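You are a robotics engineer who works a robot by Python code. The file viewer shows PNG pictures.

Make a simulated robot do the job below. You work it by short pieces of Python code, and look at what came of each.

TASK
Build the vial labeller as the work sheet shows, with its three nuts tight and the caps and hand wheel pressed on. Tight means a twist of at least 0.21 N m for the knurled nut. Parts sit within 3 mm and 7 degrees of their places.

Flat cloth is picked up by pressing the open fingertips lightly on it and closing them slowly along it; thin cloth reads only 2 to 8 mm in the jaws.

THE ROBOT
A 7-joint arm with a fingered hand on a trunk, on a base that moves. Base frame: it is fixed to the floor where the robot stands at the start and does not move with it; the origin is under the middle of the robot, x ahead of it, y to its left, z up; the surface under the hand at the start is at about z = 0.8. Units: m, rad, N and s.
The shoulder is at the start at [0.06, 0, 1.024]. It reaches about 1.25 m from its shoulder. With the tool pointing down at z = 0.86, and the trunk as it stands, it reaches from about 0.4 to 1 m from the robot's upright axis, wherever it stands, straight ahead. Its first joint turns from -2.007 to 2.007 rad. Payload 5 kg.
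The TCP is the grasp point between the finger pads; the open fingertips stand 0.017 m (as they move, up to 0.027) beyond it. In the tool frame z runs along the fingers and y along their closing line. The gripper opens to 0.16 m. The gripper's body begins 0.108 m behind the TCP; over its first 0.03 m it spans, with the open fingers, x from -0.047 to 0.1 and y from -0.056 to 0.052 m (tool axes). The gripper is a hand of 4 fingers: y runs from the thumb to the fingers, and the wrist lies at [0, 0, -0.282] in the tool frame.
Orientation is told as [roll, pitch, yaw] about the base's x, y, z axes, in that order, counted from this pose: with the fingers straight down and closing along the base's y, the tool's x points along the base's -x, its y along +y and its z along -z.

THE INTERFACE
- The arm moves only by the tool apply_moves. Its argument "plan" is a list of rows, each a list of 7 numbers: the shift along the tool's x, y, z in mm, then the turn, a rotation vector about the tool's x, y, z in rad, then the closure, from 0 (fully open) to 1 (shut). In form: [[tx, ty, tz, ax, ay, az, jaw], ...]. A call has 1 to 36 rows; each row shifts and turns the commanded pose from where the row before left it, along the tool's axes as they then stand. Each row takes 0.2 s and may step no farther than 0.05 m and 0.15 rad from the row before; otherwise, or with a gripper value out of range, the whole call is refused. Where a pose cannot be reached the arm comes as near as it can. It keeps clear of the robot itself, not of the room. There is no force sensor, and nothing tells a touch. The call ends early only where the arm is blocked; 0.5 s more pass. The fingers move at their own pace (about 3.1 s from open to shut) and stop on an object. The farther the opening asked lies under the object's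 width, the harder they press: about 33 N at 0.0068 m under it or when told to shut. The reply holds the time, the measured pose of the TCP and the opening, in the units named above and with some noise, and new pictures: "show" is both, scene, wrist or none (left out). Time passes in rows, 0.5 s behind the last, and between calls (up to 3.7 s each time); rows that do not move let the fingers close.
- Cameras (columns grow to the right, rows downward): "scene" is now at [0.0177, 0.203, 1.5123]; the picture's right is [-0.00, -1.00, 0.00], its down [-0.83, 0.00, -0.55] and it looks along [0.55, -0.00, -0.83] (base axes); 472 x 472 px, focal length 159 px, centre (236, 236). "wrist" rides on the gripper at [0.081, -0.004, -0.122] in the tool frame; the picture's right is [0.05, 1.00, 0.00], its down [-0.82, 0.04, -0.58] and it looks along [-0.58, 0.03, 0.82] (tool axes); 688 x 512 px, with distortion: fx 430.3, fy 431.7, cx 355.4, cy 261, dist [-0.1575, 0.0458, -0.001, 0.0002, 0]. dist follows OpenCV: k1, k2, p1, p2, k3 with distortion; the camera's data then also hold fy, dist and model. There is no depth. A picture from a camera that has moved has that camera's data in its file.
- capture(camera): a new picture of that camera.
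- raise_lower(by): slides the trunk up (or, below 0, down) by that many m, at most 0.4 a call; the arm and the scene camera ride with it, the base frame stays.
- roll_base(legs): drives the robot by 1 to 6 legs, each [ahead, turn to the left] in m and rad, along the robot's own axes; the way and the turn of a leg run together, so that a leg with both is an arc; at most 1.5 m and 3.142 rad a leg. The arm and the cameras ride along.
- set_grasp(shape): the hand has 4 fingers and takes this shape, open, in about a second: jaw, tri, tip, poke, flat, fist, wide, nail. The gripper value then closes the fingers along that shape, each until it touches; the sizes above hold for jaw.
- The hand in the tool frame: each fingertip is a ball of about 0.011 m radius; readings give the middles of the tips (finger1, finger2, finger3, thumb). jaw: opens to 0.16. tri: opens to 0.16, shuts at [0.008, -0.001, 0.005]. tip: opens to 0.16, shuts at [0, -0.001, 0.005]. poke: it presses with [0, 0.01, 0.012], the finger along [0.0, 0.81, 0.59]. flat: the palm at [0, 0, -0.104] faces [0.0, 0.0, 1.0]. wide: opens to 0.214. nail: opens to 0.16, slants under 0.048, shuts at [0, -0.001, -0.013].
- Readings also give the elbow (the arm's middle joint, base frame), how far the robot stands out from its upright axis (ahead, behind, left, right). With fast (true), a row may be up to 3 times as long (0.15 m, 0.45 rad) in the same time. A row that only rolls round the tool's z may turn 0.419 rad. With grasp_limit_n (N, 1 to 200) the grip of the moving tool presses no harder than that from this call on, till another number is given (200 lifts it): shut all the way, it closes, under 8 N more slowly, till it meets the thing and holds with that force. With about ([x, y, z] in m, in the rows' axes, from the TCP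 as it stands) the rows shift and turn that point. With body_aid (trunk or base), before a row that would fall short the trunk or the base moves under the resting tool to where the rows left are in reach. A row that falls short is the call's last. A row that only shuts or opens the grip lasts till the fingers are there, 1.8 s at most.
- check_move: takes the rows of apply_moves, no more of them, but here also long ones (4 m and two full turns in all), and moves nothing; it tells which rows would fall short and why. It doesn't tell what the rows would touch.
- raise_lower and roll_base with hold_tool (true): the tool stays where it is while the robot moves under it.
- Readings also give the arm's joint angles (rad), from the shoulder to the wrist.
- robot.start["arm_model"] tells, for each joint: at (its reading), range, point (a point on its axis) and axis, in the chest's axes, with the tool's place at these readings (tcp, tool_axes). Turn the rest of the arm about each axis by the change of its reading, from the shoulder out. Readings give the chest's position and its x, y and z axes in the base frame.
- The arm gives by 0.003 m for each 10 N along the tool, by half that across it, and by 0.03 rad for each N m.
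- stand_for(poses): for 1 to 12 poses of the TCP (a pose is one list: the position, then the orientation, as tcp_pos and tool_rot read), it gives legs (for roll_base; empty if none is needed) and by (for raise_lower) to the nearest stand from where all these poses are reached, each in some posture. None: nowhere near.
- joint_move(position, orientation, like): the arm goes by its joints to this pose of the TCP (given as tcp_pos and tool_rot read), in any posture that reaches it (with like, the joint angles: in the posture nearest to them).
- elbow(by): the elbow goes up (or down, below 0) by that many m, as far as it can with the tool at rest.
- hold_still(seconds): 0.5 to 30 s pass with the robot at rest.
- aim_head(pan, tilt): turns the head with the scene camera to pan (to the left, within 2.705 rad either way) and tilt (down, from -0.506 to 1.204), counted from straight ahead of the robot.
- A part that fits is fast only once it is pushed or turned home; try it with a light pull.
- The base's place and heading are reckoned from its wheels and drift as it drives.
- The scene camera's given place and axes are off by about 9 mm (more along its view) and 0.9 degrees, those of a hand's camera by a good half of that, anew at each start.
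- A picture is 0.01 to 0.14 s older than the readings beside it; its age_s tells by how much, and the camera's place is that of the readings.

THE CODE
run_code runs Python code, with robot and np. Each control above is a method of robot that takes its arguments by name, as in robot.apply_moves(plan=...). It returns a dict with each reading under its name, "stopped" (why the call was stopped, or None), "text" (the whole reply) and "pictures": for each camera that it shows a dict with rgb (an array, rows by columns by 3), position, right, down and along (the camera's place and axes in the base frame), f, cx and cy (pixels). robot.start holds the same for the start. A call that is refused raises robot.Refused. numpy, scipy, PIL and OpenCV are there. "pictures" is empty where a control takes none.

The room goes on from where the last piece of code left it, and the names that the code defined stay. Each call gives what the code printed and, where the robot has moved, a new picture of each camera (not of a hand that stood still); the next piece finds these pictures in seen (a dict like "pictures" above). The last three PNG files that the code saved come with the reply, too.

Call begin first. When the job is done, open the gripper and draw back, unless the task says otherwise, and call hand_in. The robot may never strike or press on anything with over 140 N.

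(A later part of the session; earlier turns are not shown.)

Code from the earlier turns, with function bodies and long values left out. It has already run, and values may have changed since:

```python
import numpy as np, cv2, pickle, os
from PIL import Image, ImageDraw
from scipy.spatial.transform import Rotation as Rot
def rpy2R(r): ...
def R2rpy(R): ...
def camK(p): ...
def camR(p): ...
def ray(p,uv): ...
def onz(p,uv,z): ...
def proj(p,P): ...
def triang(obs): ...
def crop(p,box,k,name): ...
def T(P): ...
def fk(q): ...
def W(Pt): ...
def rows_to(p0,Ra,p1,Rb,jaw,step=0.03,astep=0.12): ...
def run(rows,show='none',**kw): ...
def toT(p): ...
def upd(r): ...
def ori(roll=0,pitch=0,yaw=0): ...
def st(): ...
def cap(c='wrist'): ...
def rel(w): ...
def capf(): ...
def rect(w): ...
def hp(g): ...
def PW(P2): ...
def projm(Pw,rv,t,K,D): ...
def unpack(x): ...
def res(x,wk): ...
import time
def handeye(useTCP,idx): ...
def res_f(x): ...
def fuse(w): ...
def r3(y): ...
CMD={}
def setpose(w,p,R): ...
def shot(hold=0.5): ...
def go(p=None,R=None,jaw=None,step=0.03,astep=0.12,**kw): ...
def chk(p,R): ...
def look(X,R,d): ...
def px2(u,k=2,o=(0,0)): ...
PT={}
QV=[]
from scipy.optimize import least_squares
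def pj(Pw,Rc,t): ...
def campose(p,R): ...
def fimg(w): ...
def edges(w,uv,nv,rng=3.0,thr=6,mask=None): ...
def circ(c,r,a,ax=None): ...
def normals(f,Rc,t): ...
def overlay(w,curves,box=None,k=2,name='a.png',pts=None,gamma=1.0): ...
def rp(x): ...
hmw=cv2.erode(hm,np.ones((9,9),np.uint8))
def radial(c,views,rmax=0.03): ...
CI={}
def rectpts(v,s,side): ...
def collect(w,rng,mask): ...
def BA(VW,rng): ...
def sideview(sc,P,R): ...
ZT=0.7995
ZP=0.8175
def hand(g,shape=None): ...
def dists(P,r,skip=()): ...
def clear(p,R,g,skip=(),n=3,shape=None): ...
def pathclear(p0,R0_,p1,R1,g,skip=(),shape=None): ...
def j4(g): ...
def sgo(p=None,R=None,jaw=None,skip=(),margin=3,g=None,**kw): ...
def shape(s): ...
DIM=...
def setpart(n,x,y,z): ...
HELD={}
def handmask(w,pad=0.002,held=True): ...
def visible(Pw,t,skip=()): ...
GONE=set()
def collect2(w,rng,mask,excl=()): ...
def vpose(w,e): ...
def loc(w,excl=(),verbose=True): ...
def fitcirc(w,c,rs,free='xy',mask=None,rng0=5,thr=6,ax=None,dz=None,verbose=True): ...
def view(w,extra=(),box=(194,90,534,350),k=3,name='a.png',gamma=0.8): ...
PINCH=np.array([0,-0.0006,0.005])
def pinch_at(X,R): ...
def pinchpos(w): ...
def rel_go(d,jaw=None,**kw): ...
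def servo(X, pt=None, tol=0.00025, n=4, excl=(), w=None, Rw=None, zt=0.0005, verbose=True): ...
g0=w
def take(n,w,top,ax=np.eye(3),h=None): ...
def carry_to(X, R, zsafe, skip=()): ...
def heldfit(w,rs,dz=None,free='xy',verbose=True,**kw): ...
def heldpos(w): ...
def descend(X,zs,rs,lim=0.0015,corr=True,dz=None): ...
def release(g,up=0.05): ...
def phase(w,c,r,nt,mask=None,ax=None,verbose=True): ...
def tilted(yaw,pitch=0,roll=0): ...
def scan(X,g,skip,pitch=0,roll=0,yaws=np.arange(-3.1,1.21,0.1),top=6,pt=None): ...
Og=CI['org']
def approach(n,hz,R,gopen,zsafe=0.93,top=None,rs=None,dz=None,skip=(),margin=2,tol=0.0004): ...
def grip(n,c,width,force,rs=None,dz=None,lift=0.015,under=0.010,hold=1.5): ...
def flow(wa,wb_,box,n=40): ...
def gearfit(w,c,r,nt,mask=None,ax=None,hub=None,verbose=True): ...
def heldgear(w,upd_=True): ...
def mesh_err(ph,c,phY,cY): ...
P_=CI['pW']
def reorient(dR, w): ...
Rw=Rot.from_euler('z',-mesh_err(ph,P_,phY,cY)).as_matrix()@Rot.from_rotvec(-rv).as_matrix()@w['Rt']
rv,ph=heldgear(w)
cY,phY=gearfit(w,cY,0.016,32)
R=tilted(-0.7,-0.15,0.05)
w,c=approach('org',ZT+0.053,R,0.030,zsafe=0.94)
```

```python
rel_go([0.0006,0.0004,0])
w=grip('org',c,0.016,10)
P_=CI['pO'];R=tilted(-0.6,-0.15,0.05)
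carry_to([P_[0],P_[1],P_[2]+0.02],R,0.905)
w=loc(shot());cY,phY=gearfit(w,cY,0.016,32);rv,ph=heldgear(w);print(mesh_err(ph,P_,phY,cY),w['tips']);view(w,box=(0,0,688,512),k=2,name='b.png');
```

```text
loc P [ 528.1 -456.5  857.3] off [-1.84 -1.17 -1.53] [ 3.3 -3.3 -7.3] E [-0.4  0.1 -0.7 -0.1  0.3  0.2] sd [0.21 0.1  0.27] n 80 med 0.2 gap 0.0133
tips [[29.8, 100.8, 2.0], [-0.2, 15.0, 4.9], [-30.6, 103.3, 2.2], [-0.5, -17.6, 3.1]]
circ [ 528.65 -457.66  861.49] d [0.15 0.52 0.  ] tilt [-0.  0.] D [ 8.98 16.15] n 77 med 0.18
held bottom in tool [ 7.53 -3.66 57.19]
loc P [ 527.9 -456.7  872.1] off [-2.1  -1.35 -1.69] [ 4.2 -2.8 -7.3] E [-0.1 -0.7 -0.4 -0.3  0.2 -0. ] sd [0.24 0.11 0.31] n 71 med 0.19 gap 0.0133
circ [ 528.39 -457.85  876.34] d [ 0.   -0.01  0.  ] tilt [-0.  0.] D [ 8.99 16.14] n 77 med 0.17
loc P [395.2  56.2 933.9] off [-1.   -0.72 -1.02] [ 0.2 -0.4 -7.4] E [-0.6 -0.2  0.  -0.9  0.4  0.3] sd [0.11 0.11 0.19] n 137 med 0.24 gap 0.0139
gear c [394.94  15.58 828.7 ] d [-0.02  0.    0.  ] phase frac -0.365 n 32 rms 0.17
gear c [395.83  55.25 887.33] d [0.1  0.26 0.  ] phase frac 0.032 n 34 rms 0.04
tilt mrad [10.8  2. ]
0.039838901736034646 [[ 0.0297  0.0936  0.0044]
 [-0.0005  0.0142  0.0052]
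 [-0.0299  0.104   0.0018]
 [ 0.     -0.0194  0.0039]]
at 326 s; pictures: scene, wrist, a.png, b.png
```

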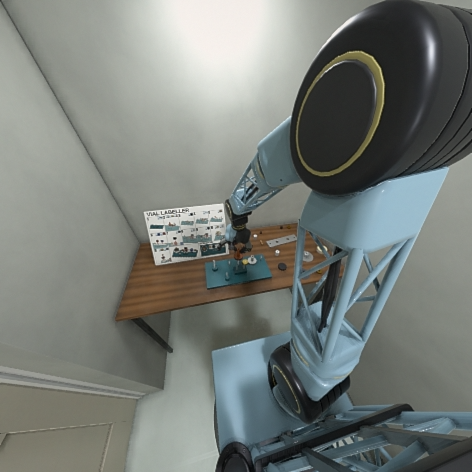

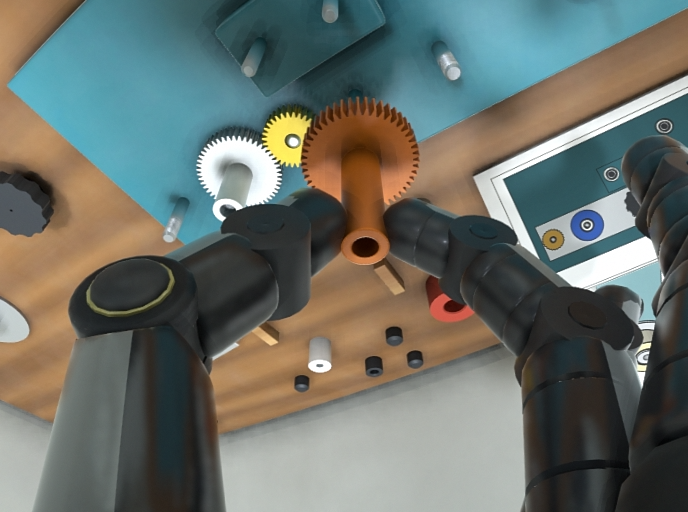

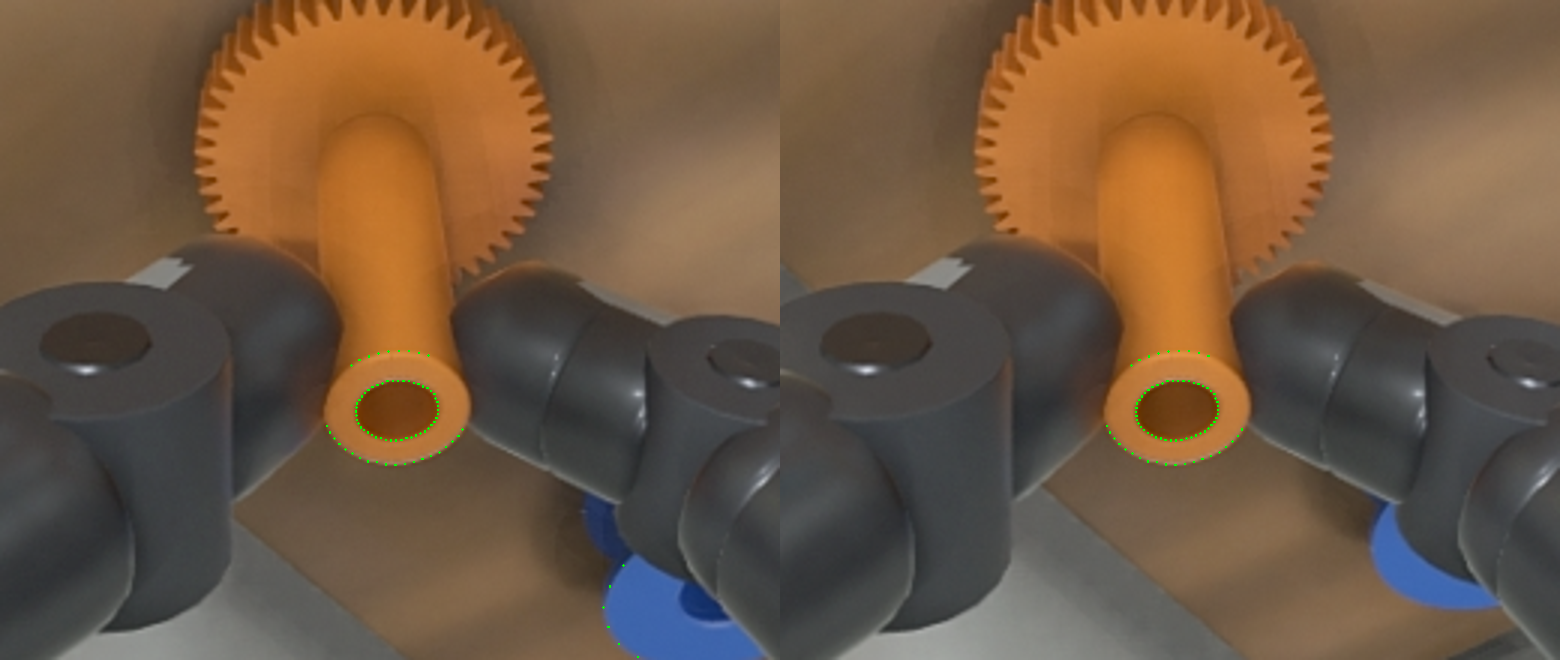

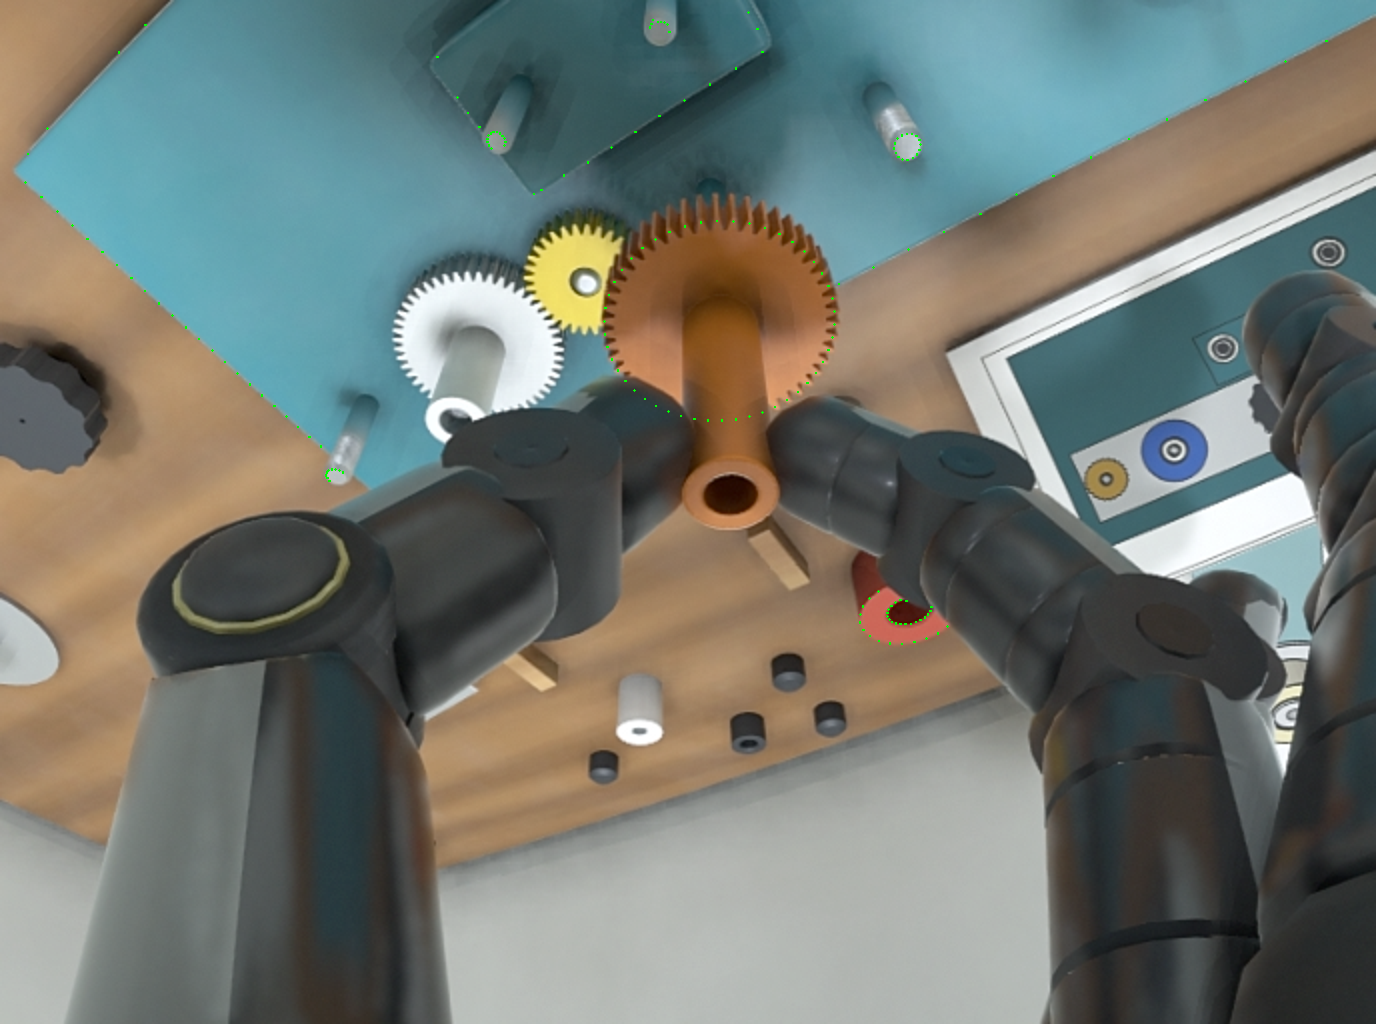

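```python
Rw=Rot.from_euler('z',-mesh_err(ph,P_,phY,cY)).as_matrix()@Rot.from_rotvec(-rv).as_matrix()@w['Rt']
reorient(Rw@w['Rt'].T,w);rel_go([0,0,-0.014],step=0.005)
print(clear(np.array([P_[0],P_[1],ZP])-Rw@HELD['t'],Rw,0.03,('pO',)))
w=servo([P_[0],P_[1],P_[2]+0.002],HELD['t'],tol=0.0005,n=3,zt=0.001)
rv,ph=heldgear(w);print('mesh',mesh_err(ph,P_,phY,cY))
w=descend(P_,[P_[2]-0.001,P_[2]-0.004,P_[2]-0.010,P_[2]-0.018,ZP+0.0135],[0.0045,0.008])
rv,ph=heldgear(w);print('mesh',mesh_err(ph,P_,phY,cY));view(w,box=(224,50,484,290),k=4);
```

```text
[(15.0, 'gR', 'thumb2'), (19.6, 'block', 'tnail'), (21.6, 'sL', 'finger')]
 servo err [-2.24  0.27 -2.67] ang 0 sd [0.12 0.11 0.19]
 servo err [ 0.72  0.49 -0.11] ang 0 sd [0.12 0.12 0.19]
 servo err [ 0.51 -0.6  -0.04] ang 0 sd [0.14 0.12 0.19]
 servo err [-0.33  0.45  0.13] ang 0 sd [0.12 0.12 0.2 ]
gear c [395.6   55.35 870.42] d [-0.05  0.05  0.  ] phase frac -0.228 n 34 rms 0.09
tilt mrad [ 1.9 -3.7]
mesh 0.005871146290916853
 z 856.3 bottom [  0.64  -0.22 856.15] lag -0.2 slip [ 0.01 -0.01 -0.  ] gap 0.0139
 z 853.3 bottom [ -0.42   0.18 854.08] lag 0.53 slip [ 0.01 -0.01 -0.  ] gap 0.0139
 z 847.3 bottom [ -0.25  -0.45 846.46] lag -0.36 slip [ 0.01 -0.02 -0.  ] gap 0.0139
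 z 839.3 bottom [ -0.04   0.44 839.76] lag 0.04 slip [ 0.01 -0.01 -0.  ] gap 0.0139
 z 831.0 bottom [  0.52  -0.06 831.24] lag 0.28 slip [ 0.19  0.67 -0.  ] gap 0.013
gear c [395.77  55.6  842.44] d [-0.08 -0.09  0.  ] phase frac -0.175 n 34 rms 0.11
tilt mrad [-13.6   2.3]
mesh 0.01273197002098731
at 339 s; pictures: scene, wrist, a.png
```

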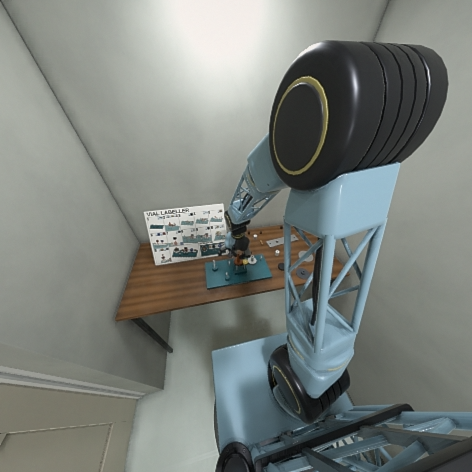

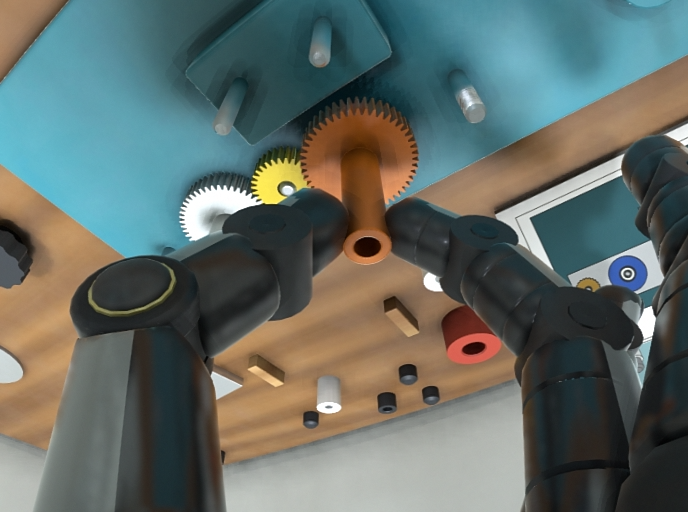

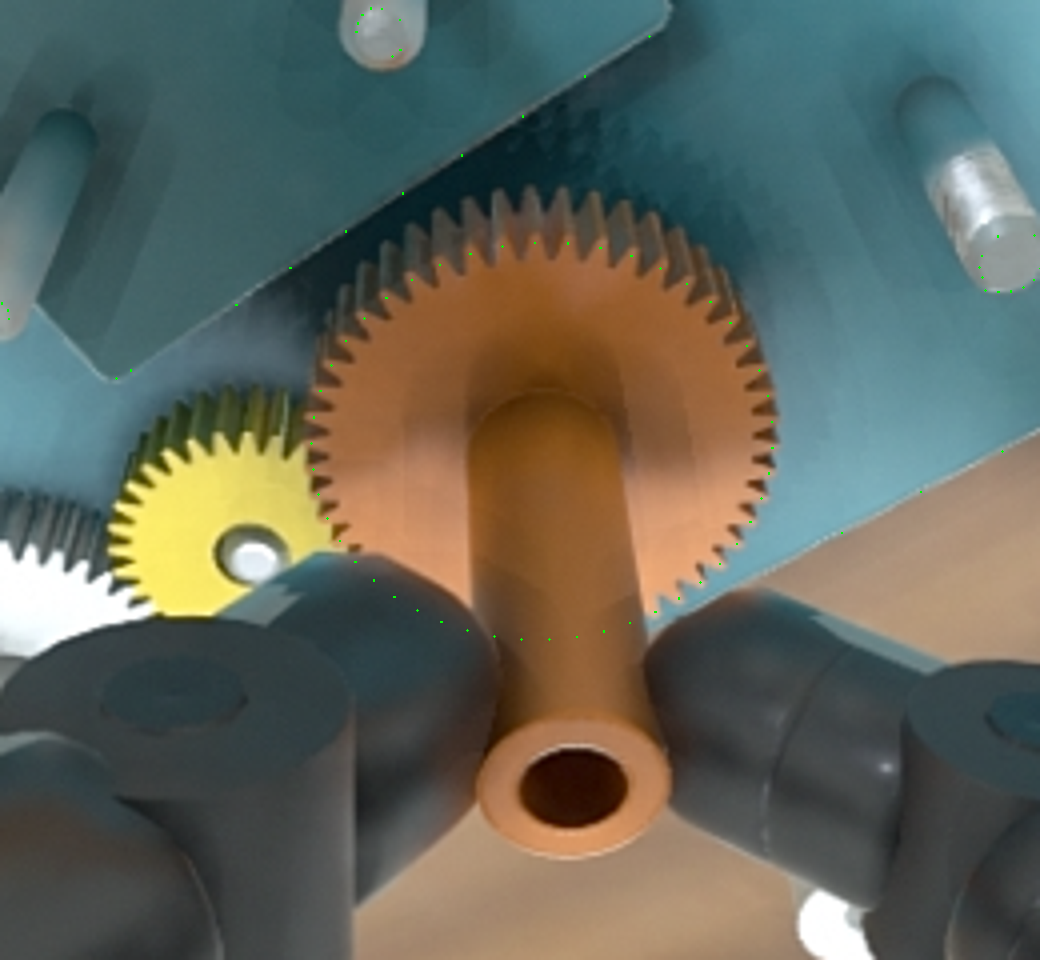

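```python
reorient(Rot.from_euler('z',-0.018).as_matrix(),w);rel_go([-0.0004,0,0])
w=loc(shot());rv,ph=heldgear(w);print('mesh',mesh_err(ph,P_,phY,cY))
w=descend(P_,[ZP+0.0095,ZP+0.006,ZP+0.001],[0.0045,0.008]);view(w,box=(224,50,484,290),k=4);
```

```text
loc P [395.1  57.2 888.8] off [ 0.44 -0.92 -1.07] [-0.  -4.2 -3.8] E [ 0.2 -0.6  0.8 -0.9 -0.4  0.5] sd [0.1  0.11 0.17] n 133 med 0.22 gap 0.013
gear c [395.8   55.62 842.19] d [0.02 0.02 0.  ] phase frac -0.303 n 34 rms 0.1
tilt mrad [-13.    3.5]
mesh -0.0039424675332381705
 z 827.0 bottom [ -0.5    0.2  827.04] lag 0.04 slip [ 0.01 -0.   -0.  ] gap 0.013
 z 823.5 bottom [ -0.16  -0.29 824.09] lag 0.63 slip [ 0.02 -0.01 -0.  ] gap 0.013
 z 818.5 bottom [  0.27   0.14 817.94] lag 0.07 slip [-0.08 -0.16  0.01] gap 0.013
at 345 s; pictures: scene, wrist, a.png
```

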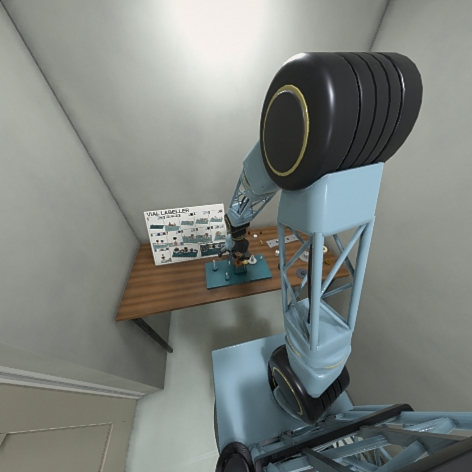

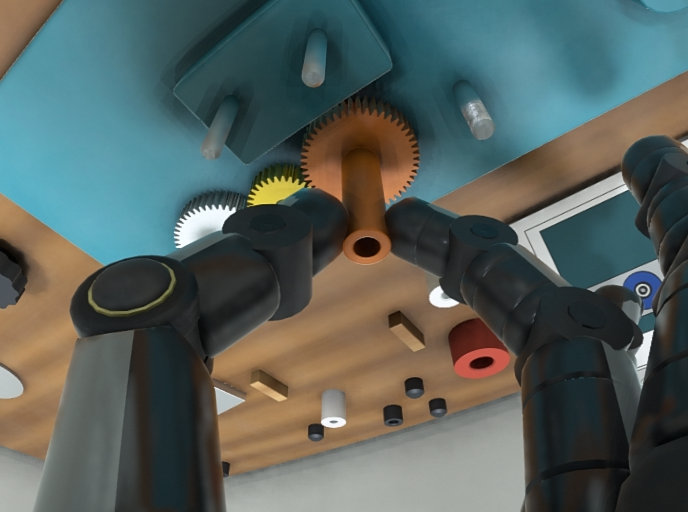

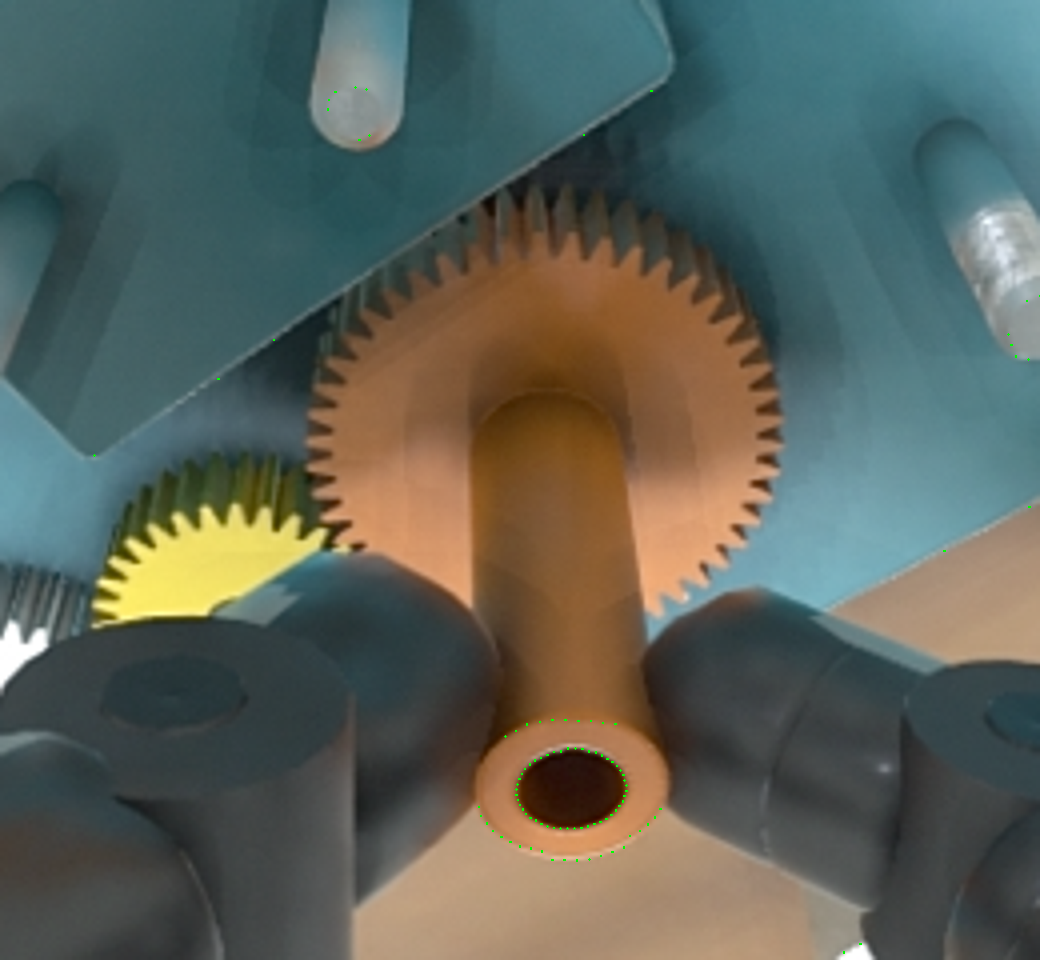

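```python
release(0.030,0.06);setpart('org',P_[0],P_[1],ZP);GONE.add('pO')
w=loc(shot());c,_=fitcirc(w,[P_[0],P_[1],ZP+0.062],[0.0045,0.008],rng0=3);gearfit(w,[P_[0],P_[1],ZP+0.0112],0.024,48,hub=c);view(w,box=(184,0,484,260),k=3,name='b.png')
for pt_ in (-0.15,-0.25,-0.35):
    for n in ('sp1','sp2'): print(pt_,n,scan([*CI[n][:2],ZT+0.015],0.028,(n,'table'),pt_,0.05,top=4))
    for n in ('sL','sR'): print(pt_,n,scan([*CI[n][:2],ZP+0.020],0.028,(n,'plate'),pt_,0.05,top=4))
R=tilted(0,-0.25,0.05);print(clear(np.array([*CI['sp2'][:2],ZT+0.015])-R@PINCH,R,0.028,('sp2',),4))
```

```text
tips [[29.0, 124.0, -15.0], [-1.0, 27.0, 6.0], [-31.0, 125.0, -15.0], [0.0, -28.0, 5.0]] 0.0309
loc P [394.8  56.7 935. ] off [-0.03 -1.66 -1.73] [ 0.1 -4.7 -1.8] E [ 0.6  0.2  0.4 -0.7 -0.3  0.2] sd [0.11 0.11 0.19] n 142 med 0.21 gap 0.0309
circ [396.02  56.08 879.5 ] d [ 0.64  0.32 -0.  ] tilt [0. 0.] D [ 9.08 15.91] n 96 med 0.09
gear c [395.98  56.1  828.7 ] d [0.6  0.34 0.  ] phase frac -0.338 n 39 rms 0.08
-0.15 sp1 [(0.0, 1.3, 'cap2', 'finger'), (-0.1, -0.5, 'cap2', 'finger'), (0.5, -0.7, 'red', 'spareM'), (0.6, -2.7, 'red', 'spareM')]
-0.15 sp2 [(0.4, 4.3, 'nut1', 'thumb'), (0.3, 2.2, 'nut1', 'thumb'), (0.5, 1.4, 'wallB', 'palm'), (0.2, 0.5, 'nut1', 'thumb')]
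-0.15 sL [(-2.2, 7.2, 'org', 'finger'), (1.2, 1.8, 'bossG', 'spareD'), (-2.5, 1.4, 'org', 'finger'), (-2.3, 0.5, 'wr1', 'spareD')]
-0.15 sR [(-1.6, 19.6, 'wht', 'thumb'), (-1.5, 19.5, 'wht', 'finger'), (-1.7, 17.3, 'wht', 'thumb'), (-1.4, 17.2, 'wht', 'finger')]
-0.25 sp1 [(0.0, 1.5, 'cap2', 'finger'), (-0.1, -0.4, 'cap2', 'finger'), (0.5, -0.5, 'st2', 'spareM'), (-0.2, -1.8, 'wallB', 'spareM')]
-0.25 sp2 [(0.5, 5.9, 'nut1', 'thumb'), (0.6, 5.1, 'bridge', 'spareM'), (0.4, 3.5, 'nut1', 'thumb'), (0.3, 1.5, 'nut1', 'thumb')]
-0.25 sL [(-2.2, 5.9, 'wr1', 'spareD'), (1.2, 1.7, 'bossG', 'spareD'), (-2.5, 1.4, 'org', 'finger'), (-2.6, -0.1, 'org', 'fnail')]
-0.25 sR [(-1.6, 19.6, 'wht', 'thumb'), (-1.5, 19.4, 'wht', 'finger'), (-1.7, 17.3, 'wht', 'thumb'), (-1.4, 17.2, 'wht', 'finger')]
-0.35 sp1 [(0.0, 0.2, 'red', 'spareM'), (0.9, -0.3, 'red', 'spareM'), (-0.1, -0.3, 'cap2', 'finger'), (1.0, -0.7, 'wallB', 'thumb2')]
-0.35 sp2 [(0.5, 5.1, 'nut1', 'thumb'), (0.4, 2.7, 'nut1', 'thumb'), (0.6, 2.7, 'bridge', 'spareM'), (0.3, 0.8, 'nut1', 'thumb')]
-0.35 sL [(-2.2, 4.5, 'wr1', 'spareM'), (-2.5, 1.3, 'wr1', 'spareD'), (1.2, 1.2, 'bossG', 'spareD'), (-2.6, -0.9, 'sp', 'thumb2')]
-0.35 sR [(-1.6, 19.7, 'wht', 'thumb'), (-1.5, 19.4, 'wht', 'finger'), (-1.7, 17.4, 'wht', 'thumb'), (-1.4, 17.2, 'wht', 'finger')]
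[(-1.5, 'nut1', 'thumb'), (0.1, 'table', 'tnail'), (10.9, 'wallB', 'spareD'), (27.1, 'cap3', 'spare')]
at 350 s; pictures: scene, wrist, b.png
```

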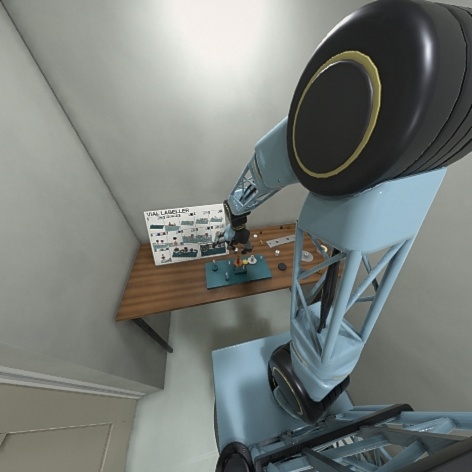

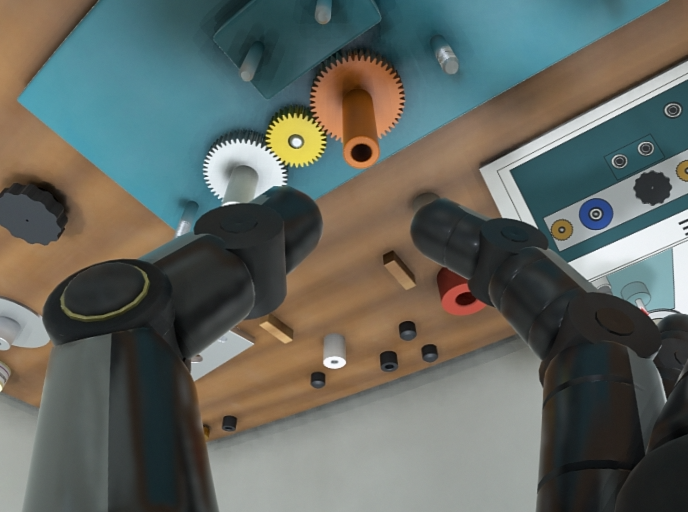

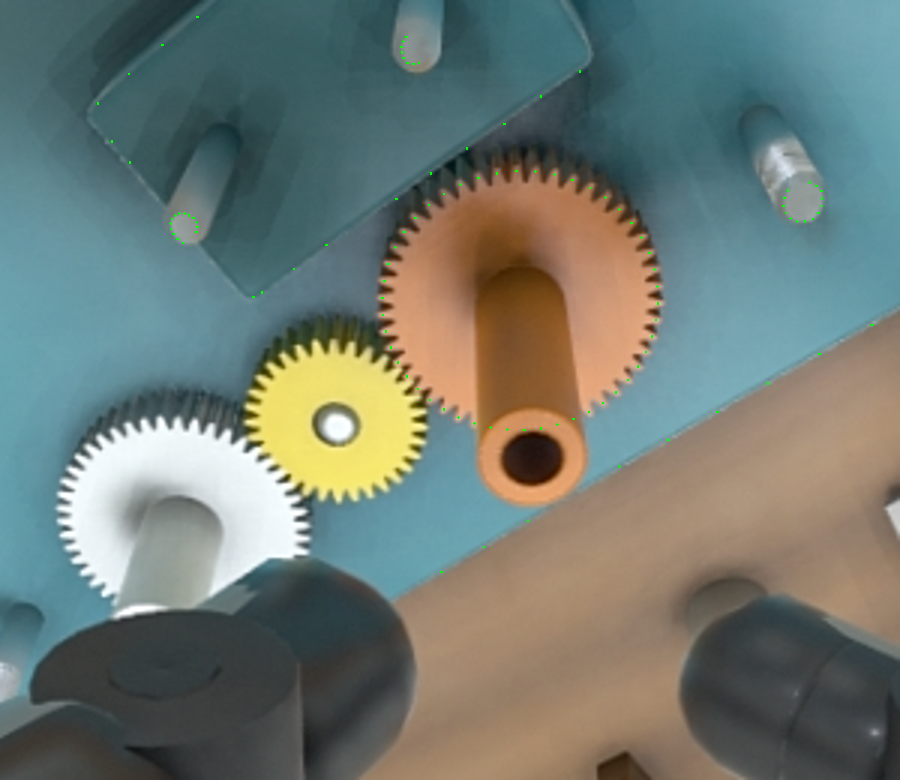

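```python
sgo([0.45,-0.1,0.96],tilted(0,-0.2,0.05))
def tp_(): 
    r=upd(robot.hold_still(seconds=0.7));return r['finger_gap'],(np.array(r['fingertips'])[:,1:]*1000).round(0).tolist()
for lim in (10,200,25,4):
    for j in (0.85,0.95,1.0):
        go(jaw=j,grasp_limit_n=lim);print(lim,j,tp_(),tp_())
go(jaw=0.85);print(tp_())
```

```text
10 0.85 (0.024, [[124.0, -14.0], [22.0, 6.0], [125.0, -15.0], [-25.0, 4.0]]) (0.024, [[124.0, -14.0], [22.0, 6.0], [125.0, -15.0], [-25.0, 4.0]])
10 0.95 (0.0074, [[118.0, -9.0], [15.0, 7.0], [124.0, -15.0], [-17.0, 4.0]]) (0.0074, [[119.0, -10.0], [15.0, 7.0], [124.0, -15.0], [-17.0, 4.0]])
10 1.0 (0.0002, [[107.0, -1.0], [8.0, 6.0], [105.0, -2.0], [-10.0, 5.0]]) (0.0002, [[102.0, 2.0], [8.0, 6.0], [97.0, 4.0], [-10.0, 5.0]])
200 0.85 (0.0236, [[125.0, -14.0], [21.0, 6.0], [125.0, -16.0], [-24.0, 4.0]]) (0.0236, [[125.0, -14.0], [21.0, 6.0], [125.0, -16.0], [-24.0, 4.0]])
200 0.95 (0.0072, [[125.0, -15.0], [14.0, 6.0], [126.0, -16.0], [-17.0, 4.0]]) (0.0072, [[125.0, -15.0], [14.0, 6.0], [126.0, -16.0], [-17.0, 4.0]])
200 1.0 (0.0, [[106.0, -1.0], [8.0, 5.0], [107.0, 0.0], [-9.0, 3.0]]) (0.0, [[96.0, 4.0], [8.0, 5.0], [100.0, 2.0], [-9.0, 3.0]])
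25 0.85 (0.0235, [[126.0, -14.0], [22.0, 6.0], [125.0, -15.0], [-24.0, 4.0]]) (0.0235, [[126.0, -14.0], [22.0, 6.0], [125.0, -15.0], [-24.0, 4.0]])
25 0.95 (0.0081, [[124.0, -15.0], [14.0, 6.0], [125.0, -15.0], [-16.0, 4.0]]) (0.0081, [[124.0, -15.0], [14.0, 6.0], [125.0, -15.0], [-16.0, 4.0]])
25 1.0 (0.0, [[104.0, 1.0], [6.0, 7.0], [108.0, -1.0], [-10.0, 2.0]]) (0.0, [[102.0, 2.0], [6.0, 7.0], [108.0, -0.0], [-10.0, 2.0]])
4 0.85 (0.0238, [[125.0, -15.0], [22.0, 6.0], [123.0, -13.0], [-25.0, 4.0]]) (0.0238, [[125.0, -15.0], [22.0, 6.0], [123.0, -13.0], [-25.0, 4.0]])
4 0.95 (0.0067, [[125.0, -16.0], [14.0, 6.0], [121.0, -11.0], [-17.0, 5.0]]) (0.0067, [[125.0, -16.0], [14.0, 6.0], [125.0, -15.0], [-17.0, 5.0]])
4 1.0 (0.0001, [[113.0, -6.0], [9.0, 7.0], [107.0, -2.0], [-10.0, 4.0]]) (0.0001, [[106.0, -1.0], [9.0, 7.0], [105.0, -1.0], [-10.0, 4.0]])
(0.0234, [[124.0, -15.0], [22.0, 6.0], [125.0, -14.0], [-25.0, 4.0]])
at 384 s; pictures: scene, wrist
```

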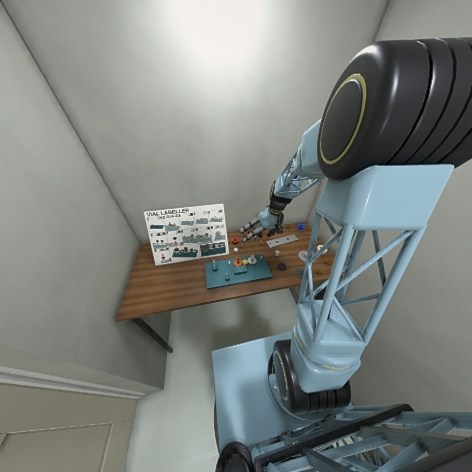

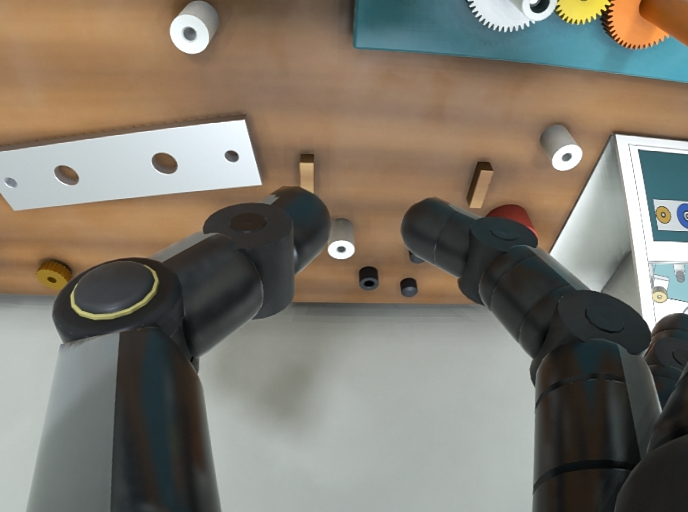

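```python
lib13=r'''
def silpts(w,b,prof,ax=None,n=48):
    # outline points of a solid of revolution with bottom centre b: which ring, which angle, picture normal
    Rc,t=campose(w['P'],w['Rt']);ax_=np.eye(3) if ax is None else ax;A=np.arange(240)*2*np.pi/240
    uv=np.concatenate([pj(circ(b+ax_[:,2]*z,r,A,ax_),Rc,t) for r,z in prof]);th=np.arange(n)*2*np.pi/n;nv=np.c_[np.cos(th),np.sin(th)]
    k=np.argmax(uv@nv.T,0);return k//240,A[k%240],uv[k],nv
def silmod(b,prof,ring,ang,ax=None):
    ax_=np.eye(3) if ax is None else ax;pr=np.array(prof)[ring]
    return b+np.stack([pr[:,0]*np.cos(ang),pr[:,0]*np.sin(ang),pr[:,1]],1)@ax_.T
def silfit(ws,b,prof,freeprof=False,masks=None,rng0=4,ax=None,freez=False,verbose=True,thr=6):
    b=np.array(b,float);prof=np.array(prof,float);x=np.zeros(3+prof.size);sg=np.r_[4,4,3 if freez else 1e-3,np.full(prof.size,1.0 if freeprof else 1e-3)];sg[4]=1e-3
    masks=masks or [handmask(w,0.001,False) for w in ws]
    un=lambda x:(b+x[:3]*1e-3,prof+x[3:].reshape(-1,2)*1e-3)
    for rng in (rng0,2.5,1.5):
        O=[]
        for w,m in zip(ws,masks):
            ring,ang,uv,nv=silpts(w,*un(x),ax);q,ok,g=edges(w,uv,nv,rng,thr,m);O.append((w,ring[ok],ang[ok],q[ok],nv[ok]));w['fitq']=q[ok]
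        def rr(x): return np.concatenate([((pj(silmod(*un(x),ring,ang,ax),*campose(w['P'],w['Rt']))-q)*nv).sum(1) for w,ring,ang,q,nv in O])
        def f(x): r=rr(x)/(0.15*rng);return np.r_[r/(1+r*r)**0.35,x/sg]
        x=least_squares(f,x,x_scale=np.minimum(sg,1)).x
    b_,p_=un(x)
    if verbose: print('sil',(b_*1000).round(2),'d',x[:3].round(2),(p_*1000).round(1).tolist() if freeprof else '','n',len(rr(x)),'med',np.median(np.abs(rr(x))).round(2))
    return b_,p_
'''
open('lib13.py','w').write(lib13);exec(lib13)
wv=loc(shot());wy=g0
ws=[QV[0],QV[1]];ms=[hmw,hmw]
PROF={'cap':[(0.0076,0),(0.0076,0.010),(0.0055,0.012)],'sp':[(0.009,0),(0.009,0.014)]}
for n in ('cap1','cap2'): b,p_=silfit(ws,[*PT[n][:2],ZT],PROF['cap'],True,ms);PT[n][:2]=b[:2];setpart(n,b[0],b[1],ZT)
b,p_=silfit([QV[0],QV[1],QV[2],QV[3]],[*PT['cap3'][:2],ZT],PROF['cap'],True,[hmw]*4);PT['cap3'][:2]=b[:2];setpart('cap3',b[0],b[1],ZT)
silfit(ws,[*CI['sp1'][:2],ZT],PROF['sp'],True,ms);silfit([QV[2],QV[3],QV[4]],[*CI['sp2'][:2],ZT],PROF['sp'],True,[hmw]*3)
def lowz(R,g):
    S,lab=hand(g);k=np.isin(lab,['thumb','finger','tnail','fnail']);return -(((S[k,:3]-PINCH)@R.T)[:,2]-S[k,3]).min()
def search(xy,zs,g,skip,yaws,pitches,rolls,top=8,lift=0.0007,zfix=None):
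    o=[]
    for ro in rolls:
        for pt_ in pitches:
            h=lowz(tilted(0,pt_,ro),g)+lift
            for yw in yaws:
                R=tilted(yw,pt_,ro);z=zs+h if zfix is None else zfix
                o.append((clear(np.array([xy[0],xy[1],z])-R@PINCH,R,g,skip,1)[0],round(float(yw),2),pt_,ro,round(h*1000,1)))
    for x in sorted(o,reverse=True)[:top]: print(x)
t0=time.time()
search(CI['sp1'],ZT,0.025,('sp1','table'),np.r_[np.arange(-0.3,1.25,0.1),np.arange(-3.7,-2.6,0.1)],(-0.35,-0.2,-0.1,0.2,0.35,0.5),(0.05,0.12));print(time.time()-t0)
search(CI['sp2'],ZT,0.025,('sp2','table'),np.arange(0.2,0.9,0.1),(-0.35,-0.25,-0.15),(0.05,0.1),4)
```

```text
loc P [ 448.4 -101.1  959.4] off [-1.64 -1.14 -0.62] [ 2.3 -4.  -1.8] E [-0.2  0.5  0.4 -0.2 -0.2 -0. ] sd [0.14 0.14 0.17] n 287 med 0.16 gap 0.0234
sil [615.8  -35.06 799.5 ] d [-0.13 -0.45  0.  ] [[7.9, 0.0], [8.0, 10.7], [5.5, 12.0]] n 96 med 0.09
sil [663.46 -35.9  799.5 ] d [-0.09 -0.6   0.  ] [[7.8, 0.0], [8.0, 10.6], [5.9, 12.6]] n 96 med 0.09
sil [ 636.88 -158.19  799.5 ] d [-0.38 -0.41  0.  ] [[7.8, 0.0], [8.0, 10.7], [6.1, 12.6]] n 166 med 0.09
sil [649.05 -75.88 799.5 ] d [-0.05 -0.08  0.  ] [[8.8, 0.0], [9.0, 13.9]] n 96 med 0.07
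sil [ 657.14 -319.57  799.5 ] d [ 0.09 -0.21 -0.  ] [[8.9, -0.0], [9.0, 13.9]] n 144 med 0.09
((4.7, 'cap2', 'finger'), 0.0, -0.1, 0.12, np.float64(17.8))
((4.0, 'st2', 'spareD'), 0.6, -0.2, 0.12, np.float64(17.6))
((3.6, 'red', 'spareD'), 0.7, -0.35, 0.12, np.float64(17.0))
((3.4, 'cap2', 'finger'), -0.1, -0.1, 0.12, np.float64(17.8))
((3.4, 'cap2', 'finger'), -0.1, -0.2, 0.12, np.float64(17.6))
((3.2, 'cap2', 'finger'), -0.1, -0.35, 0.12, np.float64(17.0))
((3.0, 'red', 'spareM'), 0.0, -0.2, 0.12, np.float64(17.6))
((2.9, 'red', 'spareM'), 0.5, -0.35, 0.12, np.float64(17.0))
1.9144811630249023
((6.8, 'nut1', 'thumb'), 0.5, -0.25, 0.1, np.float64(16.9))
((6.8, 'bridge', 'spareM'), 0.6, -0.35, 0.1, np.float64(16.5))
((6.7, 'nut1', 'thumb'), 0.5, -0.25, 0.05, np.float64(15.5))
((5.8, 'nut1', 'thumb'), 0.5, -0.35, 0.1, np.float64(16.5))
at 385 s; pictures: scene, wrist
```

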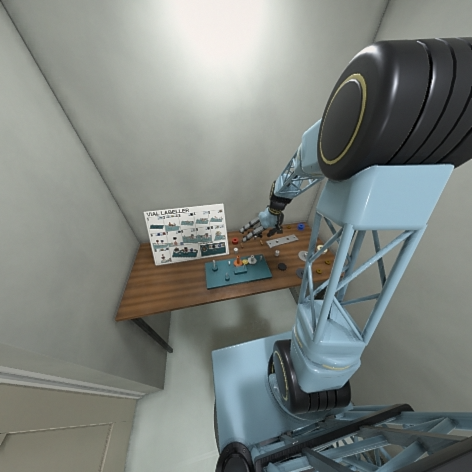

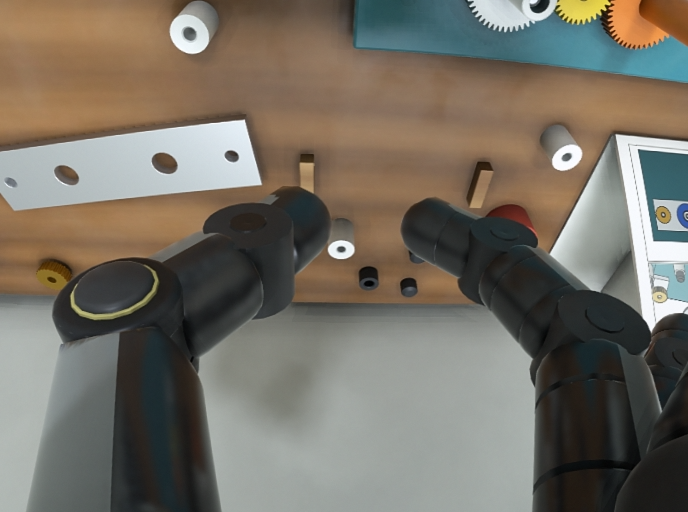

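```python
PROF={'cap':[(0.0079,0),(0.008,0.0106),(0.006,0.0126)],'sp':[(0.0089,0),(0.009,0.014)]}
CI['sp1'][:3]=[0.64905,-0.0759,ZT+0.0138];CI['sp2'][:3]=[0.65714,-0.31957,ZT+0.0138]
for n in ('cap1','cap2','cap3'): DIM[n]=[(8,0,12.6)];setpart(n,*PT[n][:2],ZT)
R=tilted(0.5,-0.25,0.05);print(chk(pinch_at([*CI['sp2'][:2],0.83],R),R))
w,c=approach('sp2',ZT+0.0155,R,0.026);view(w,gamma=0.6);print(w['q'])
```

```text
every row is in reach
loc P [ 655.6 -322.8  837.9] off [-1.61 -2.8  -0.02] [-2.8 -5.  -6.6] E [ 0.3 -0.5 -0.  -0.  -0.  -0.1] sd [0.14 0.18 0.29] n 17 med 0.31 gap 0.0249
circ [ 656.9  -319.51  813.3 ] d [-0.24  0.06 -0.  ] tilt [-0.  0.] D [9.08] n 48 med 0.13
 servo err [-0.62 -0.67 -1.73] ang 0 sd [0.13 0.22 0.27]
 servo err [ 0.25  0.08 -1.2 ] ang 0 sd [0.11 0.18 0.25]
 servo err [-0.05  0.3  -0.59] ang 0 sd [0.16 0.13 0.27]
circ [ 656.54 -319.99  813.3 ] d [-0.36 -0.48 -0.  ] tilt [-0.  0.] D [8.97] n 48 med 0.12
pinch - part [0.4  0.18 0.59]
[ 0.468  0.834 -0.014  1.361  0.321  0.859 -2.745]
at 393 s; pictures: scene, wrist, a.png
```

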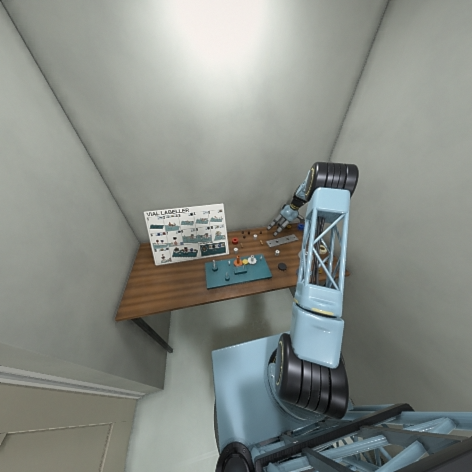

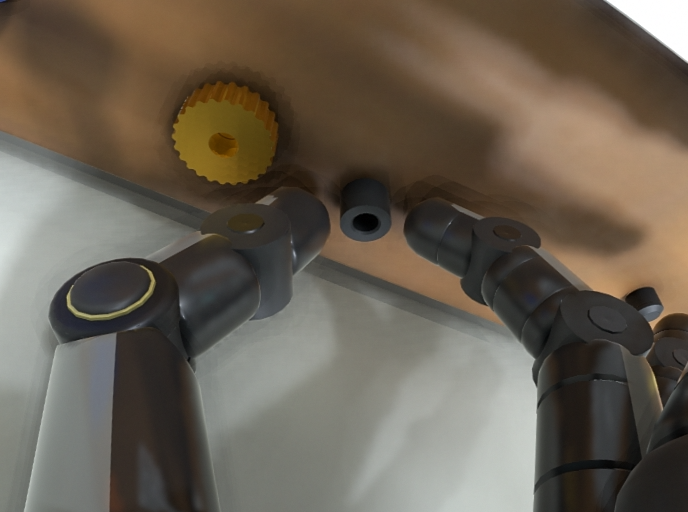

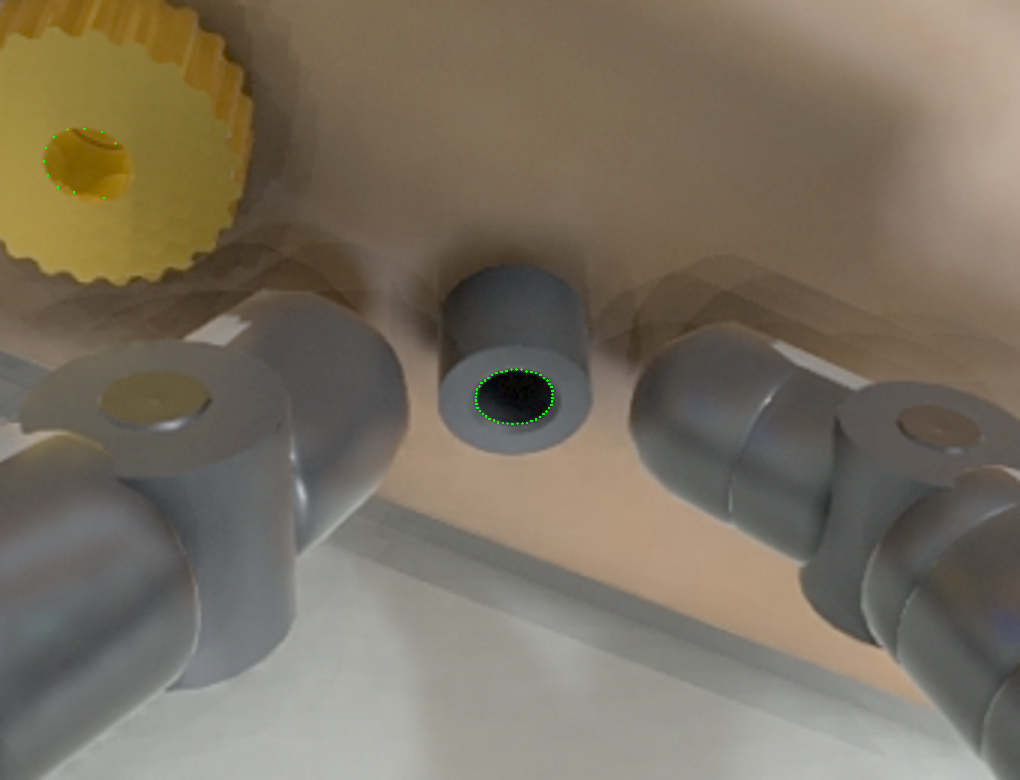

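```python
b,_=silfit([w],[c[0],c[1],ZT],PROF['sp'])
def zcal(w,c,b):
    t=campose(w['P'],w['Rt'])[1];d=c-t;s_=((b-t)[:2]@d[:2])/(d[:2]@d[:2]);return t+d*s_
c2=zcal(w,c,b);print(c2,c2[2]-ZT,pinchpos(w)-b)
HZ={'sp':c2[2]-ZT}
def grip(n,c,width,force,rs=None,dz=None,lift=0.015,under=0.010,hold=1.0,zb=ZT):
    rs=CI[n][3:] if rs is None else rs
    go(jaw=j4(width-under),grasp_limit_n=force);w=loc(shot(hold),(n,));print('tips',(w['tips']*1000).round(1).tolist())
    c,_=fitcirc(w,c,rs,dz=dz);take(n,w,c,h=c[2]-zb);HELD['w0']=w;i0=view(w,name=None,box=(274,130,454,290),k=4,gamma=0.65)
    rel_go([0,0,lift],step=0.005);w=loc(shot());heldfit(w,rs,dz);i1=view(w,name=None,box=(274,130,454,290),k=4,gamma=0.65)
    Image.fromarray(np.hstack([np.array(i0),np.array(i1)])).save('a.png');return w
w=grip('sp2',c2,0.018,7)
silfit([w],heldpos(w),PROF['sp']);
```

```text
sil [ 656.91 -319.67  799.5 ] d [ 0.37  0.32 -0.  ]  n 39 med 0.08
[ 0.6569 -0.3197  0.8128] 0.013313538068520425 [ 0.     -0.0001  0.0161]
loc P [ 655.4 -320.9  820.8] off [-1.48 -3.33  2.82] [-3.5 -5.1 -5. ] E [ 0.3 -0.5 -0.1  0.  -0.  -0.1] sd [0.11 0.18 0.26] n 19 med 0.38 gap 0.0139
tips [[29.5, 94.3, 5.4], [0.2, 14.8, 6.1], [-30.1, 99.6, 3.7], [-0.3, -19.7, 4.7]]
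circ [ 657.87 -321.05  812.81] d [ 0.93 -1.34 -0.  ] tilt [-0.  0.] D [9.02] n 44 med 0.12
held bottom in tool [ 3.27 -2.25 21.04]
loc P [ 655.4 -320.4  832.3] off [-1.49 -2.82 -0.63] [ 1.3 -2.4 -3.9] E [-0.2 -0.3 -0.  -0.   0.   0.1] sd [0.11 0.14 0.26] n 19 med 0.19 gap 0.0141
circ [ 657.48 -320.21  824.36] d [-0.36  0.3  -0.  ] tilt [-0. -0.] D [9.04] n 48 med 0.13
sil [ 657.54 -320.25  811.05] d [-0.26  0.19  0.  ]  n 23 med 0.08
at 397 s; pictures: scene, wrist, a.png
```

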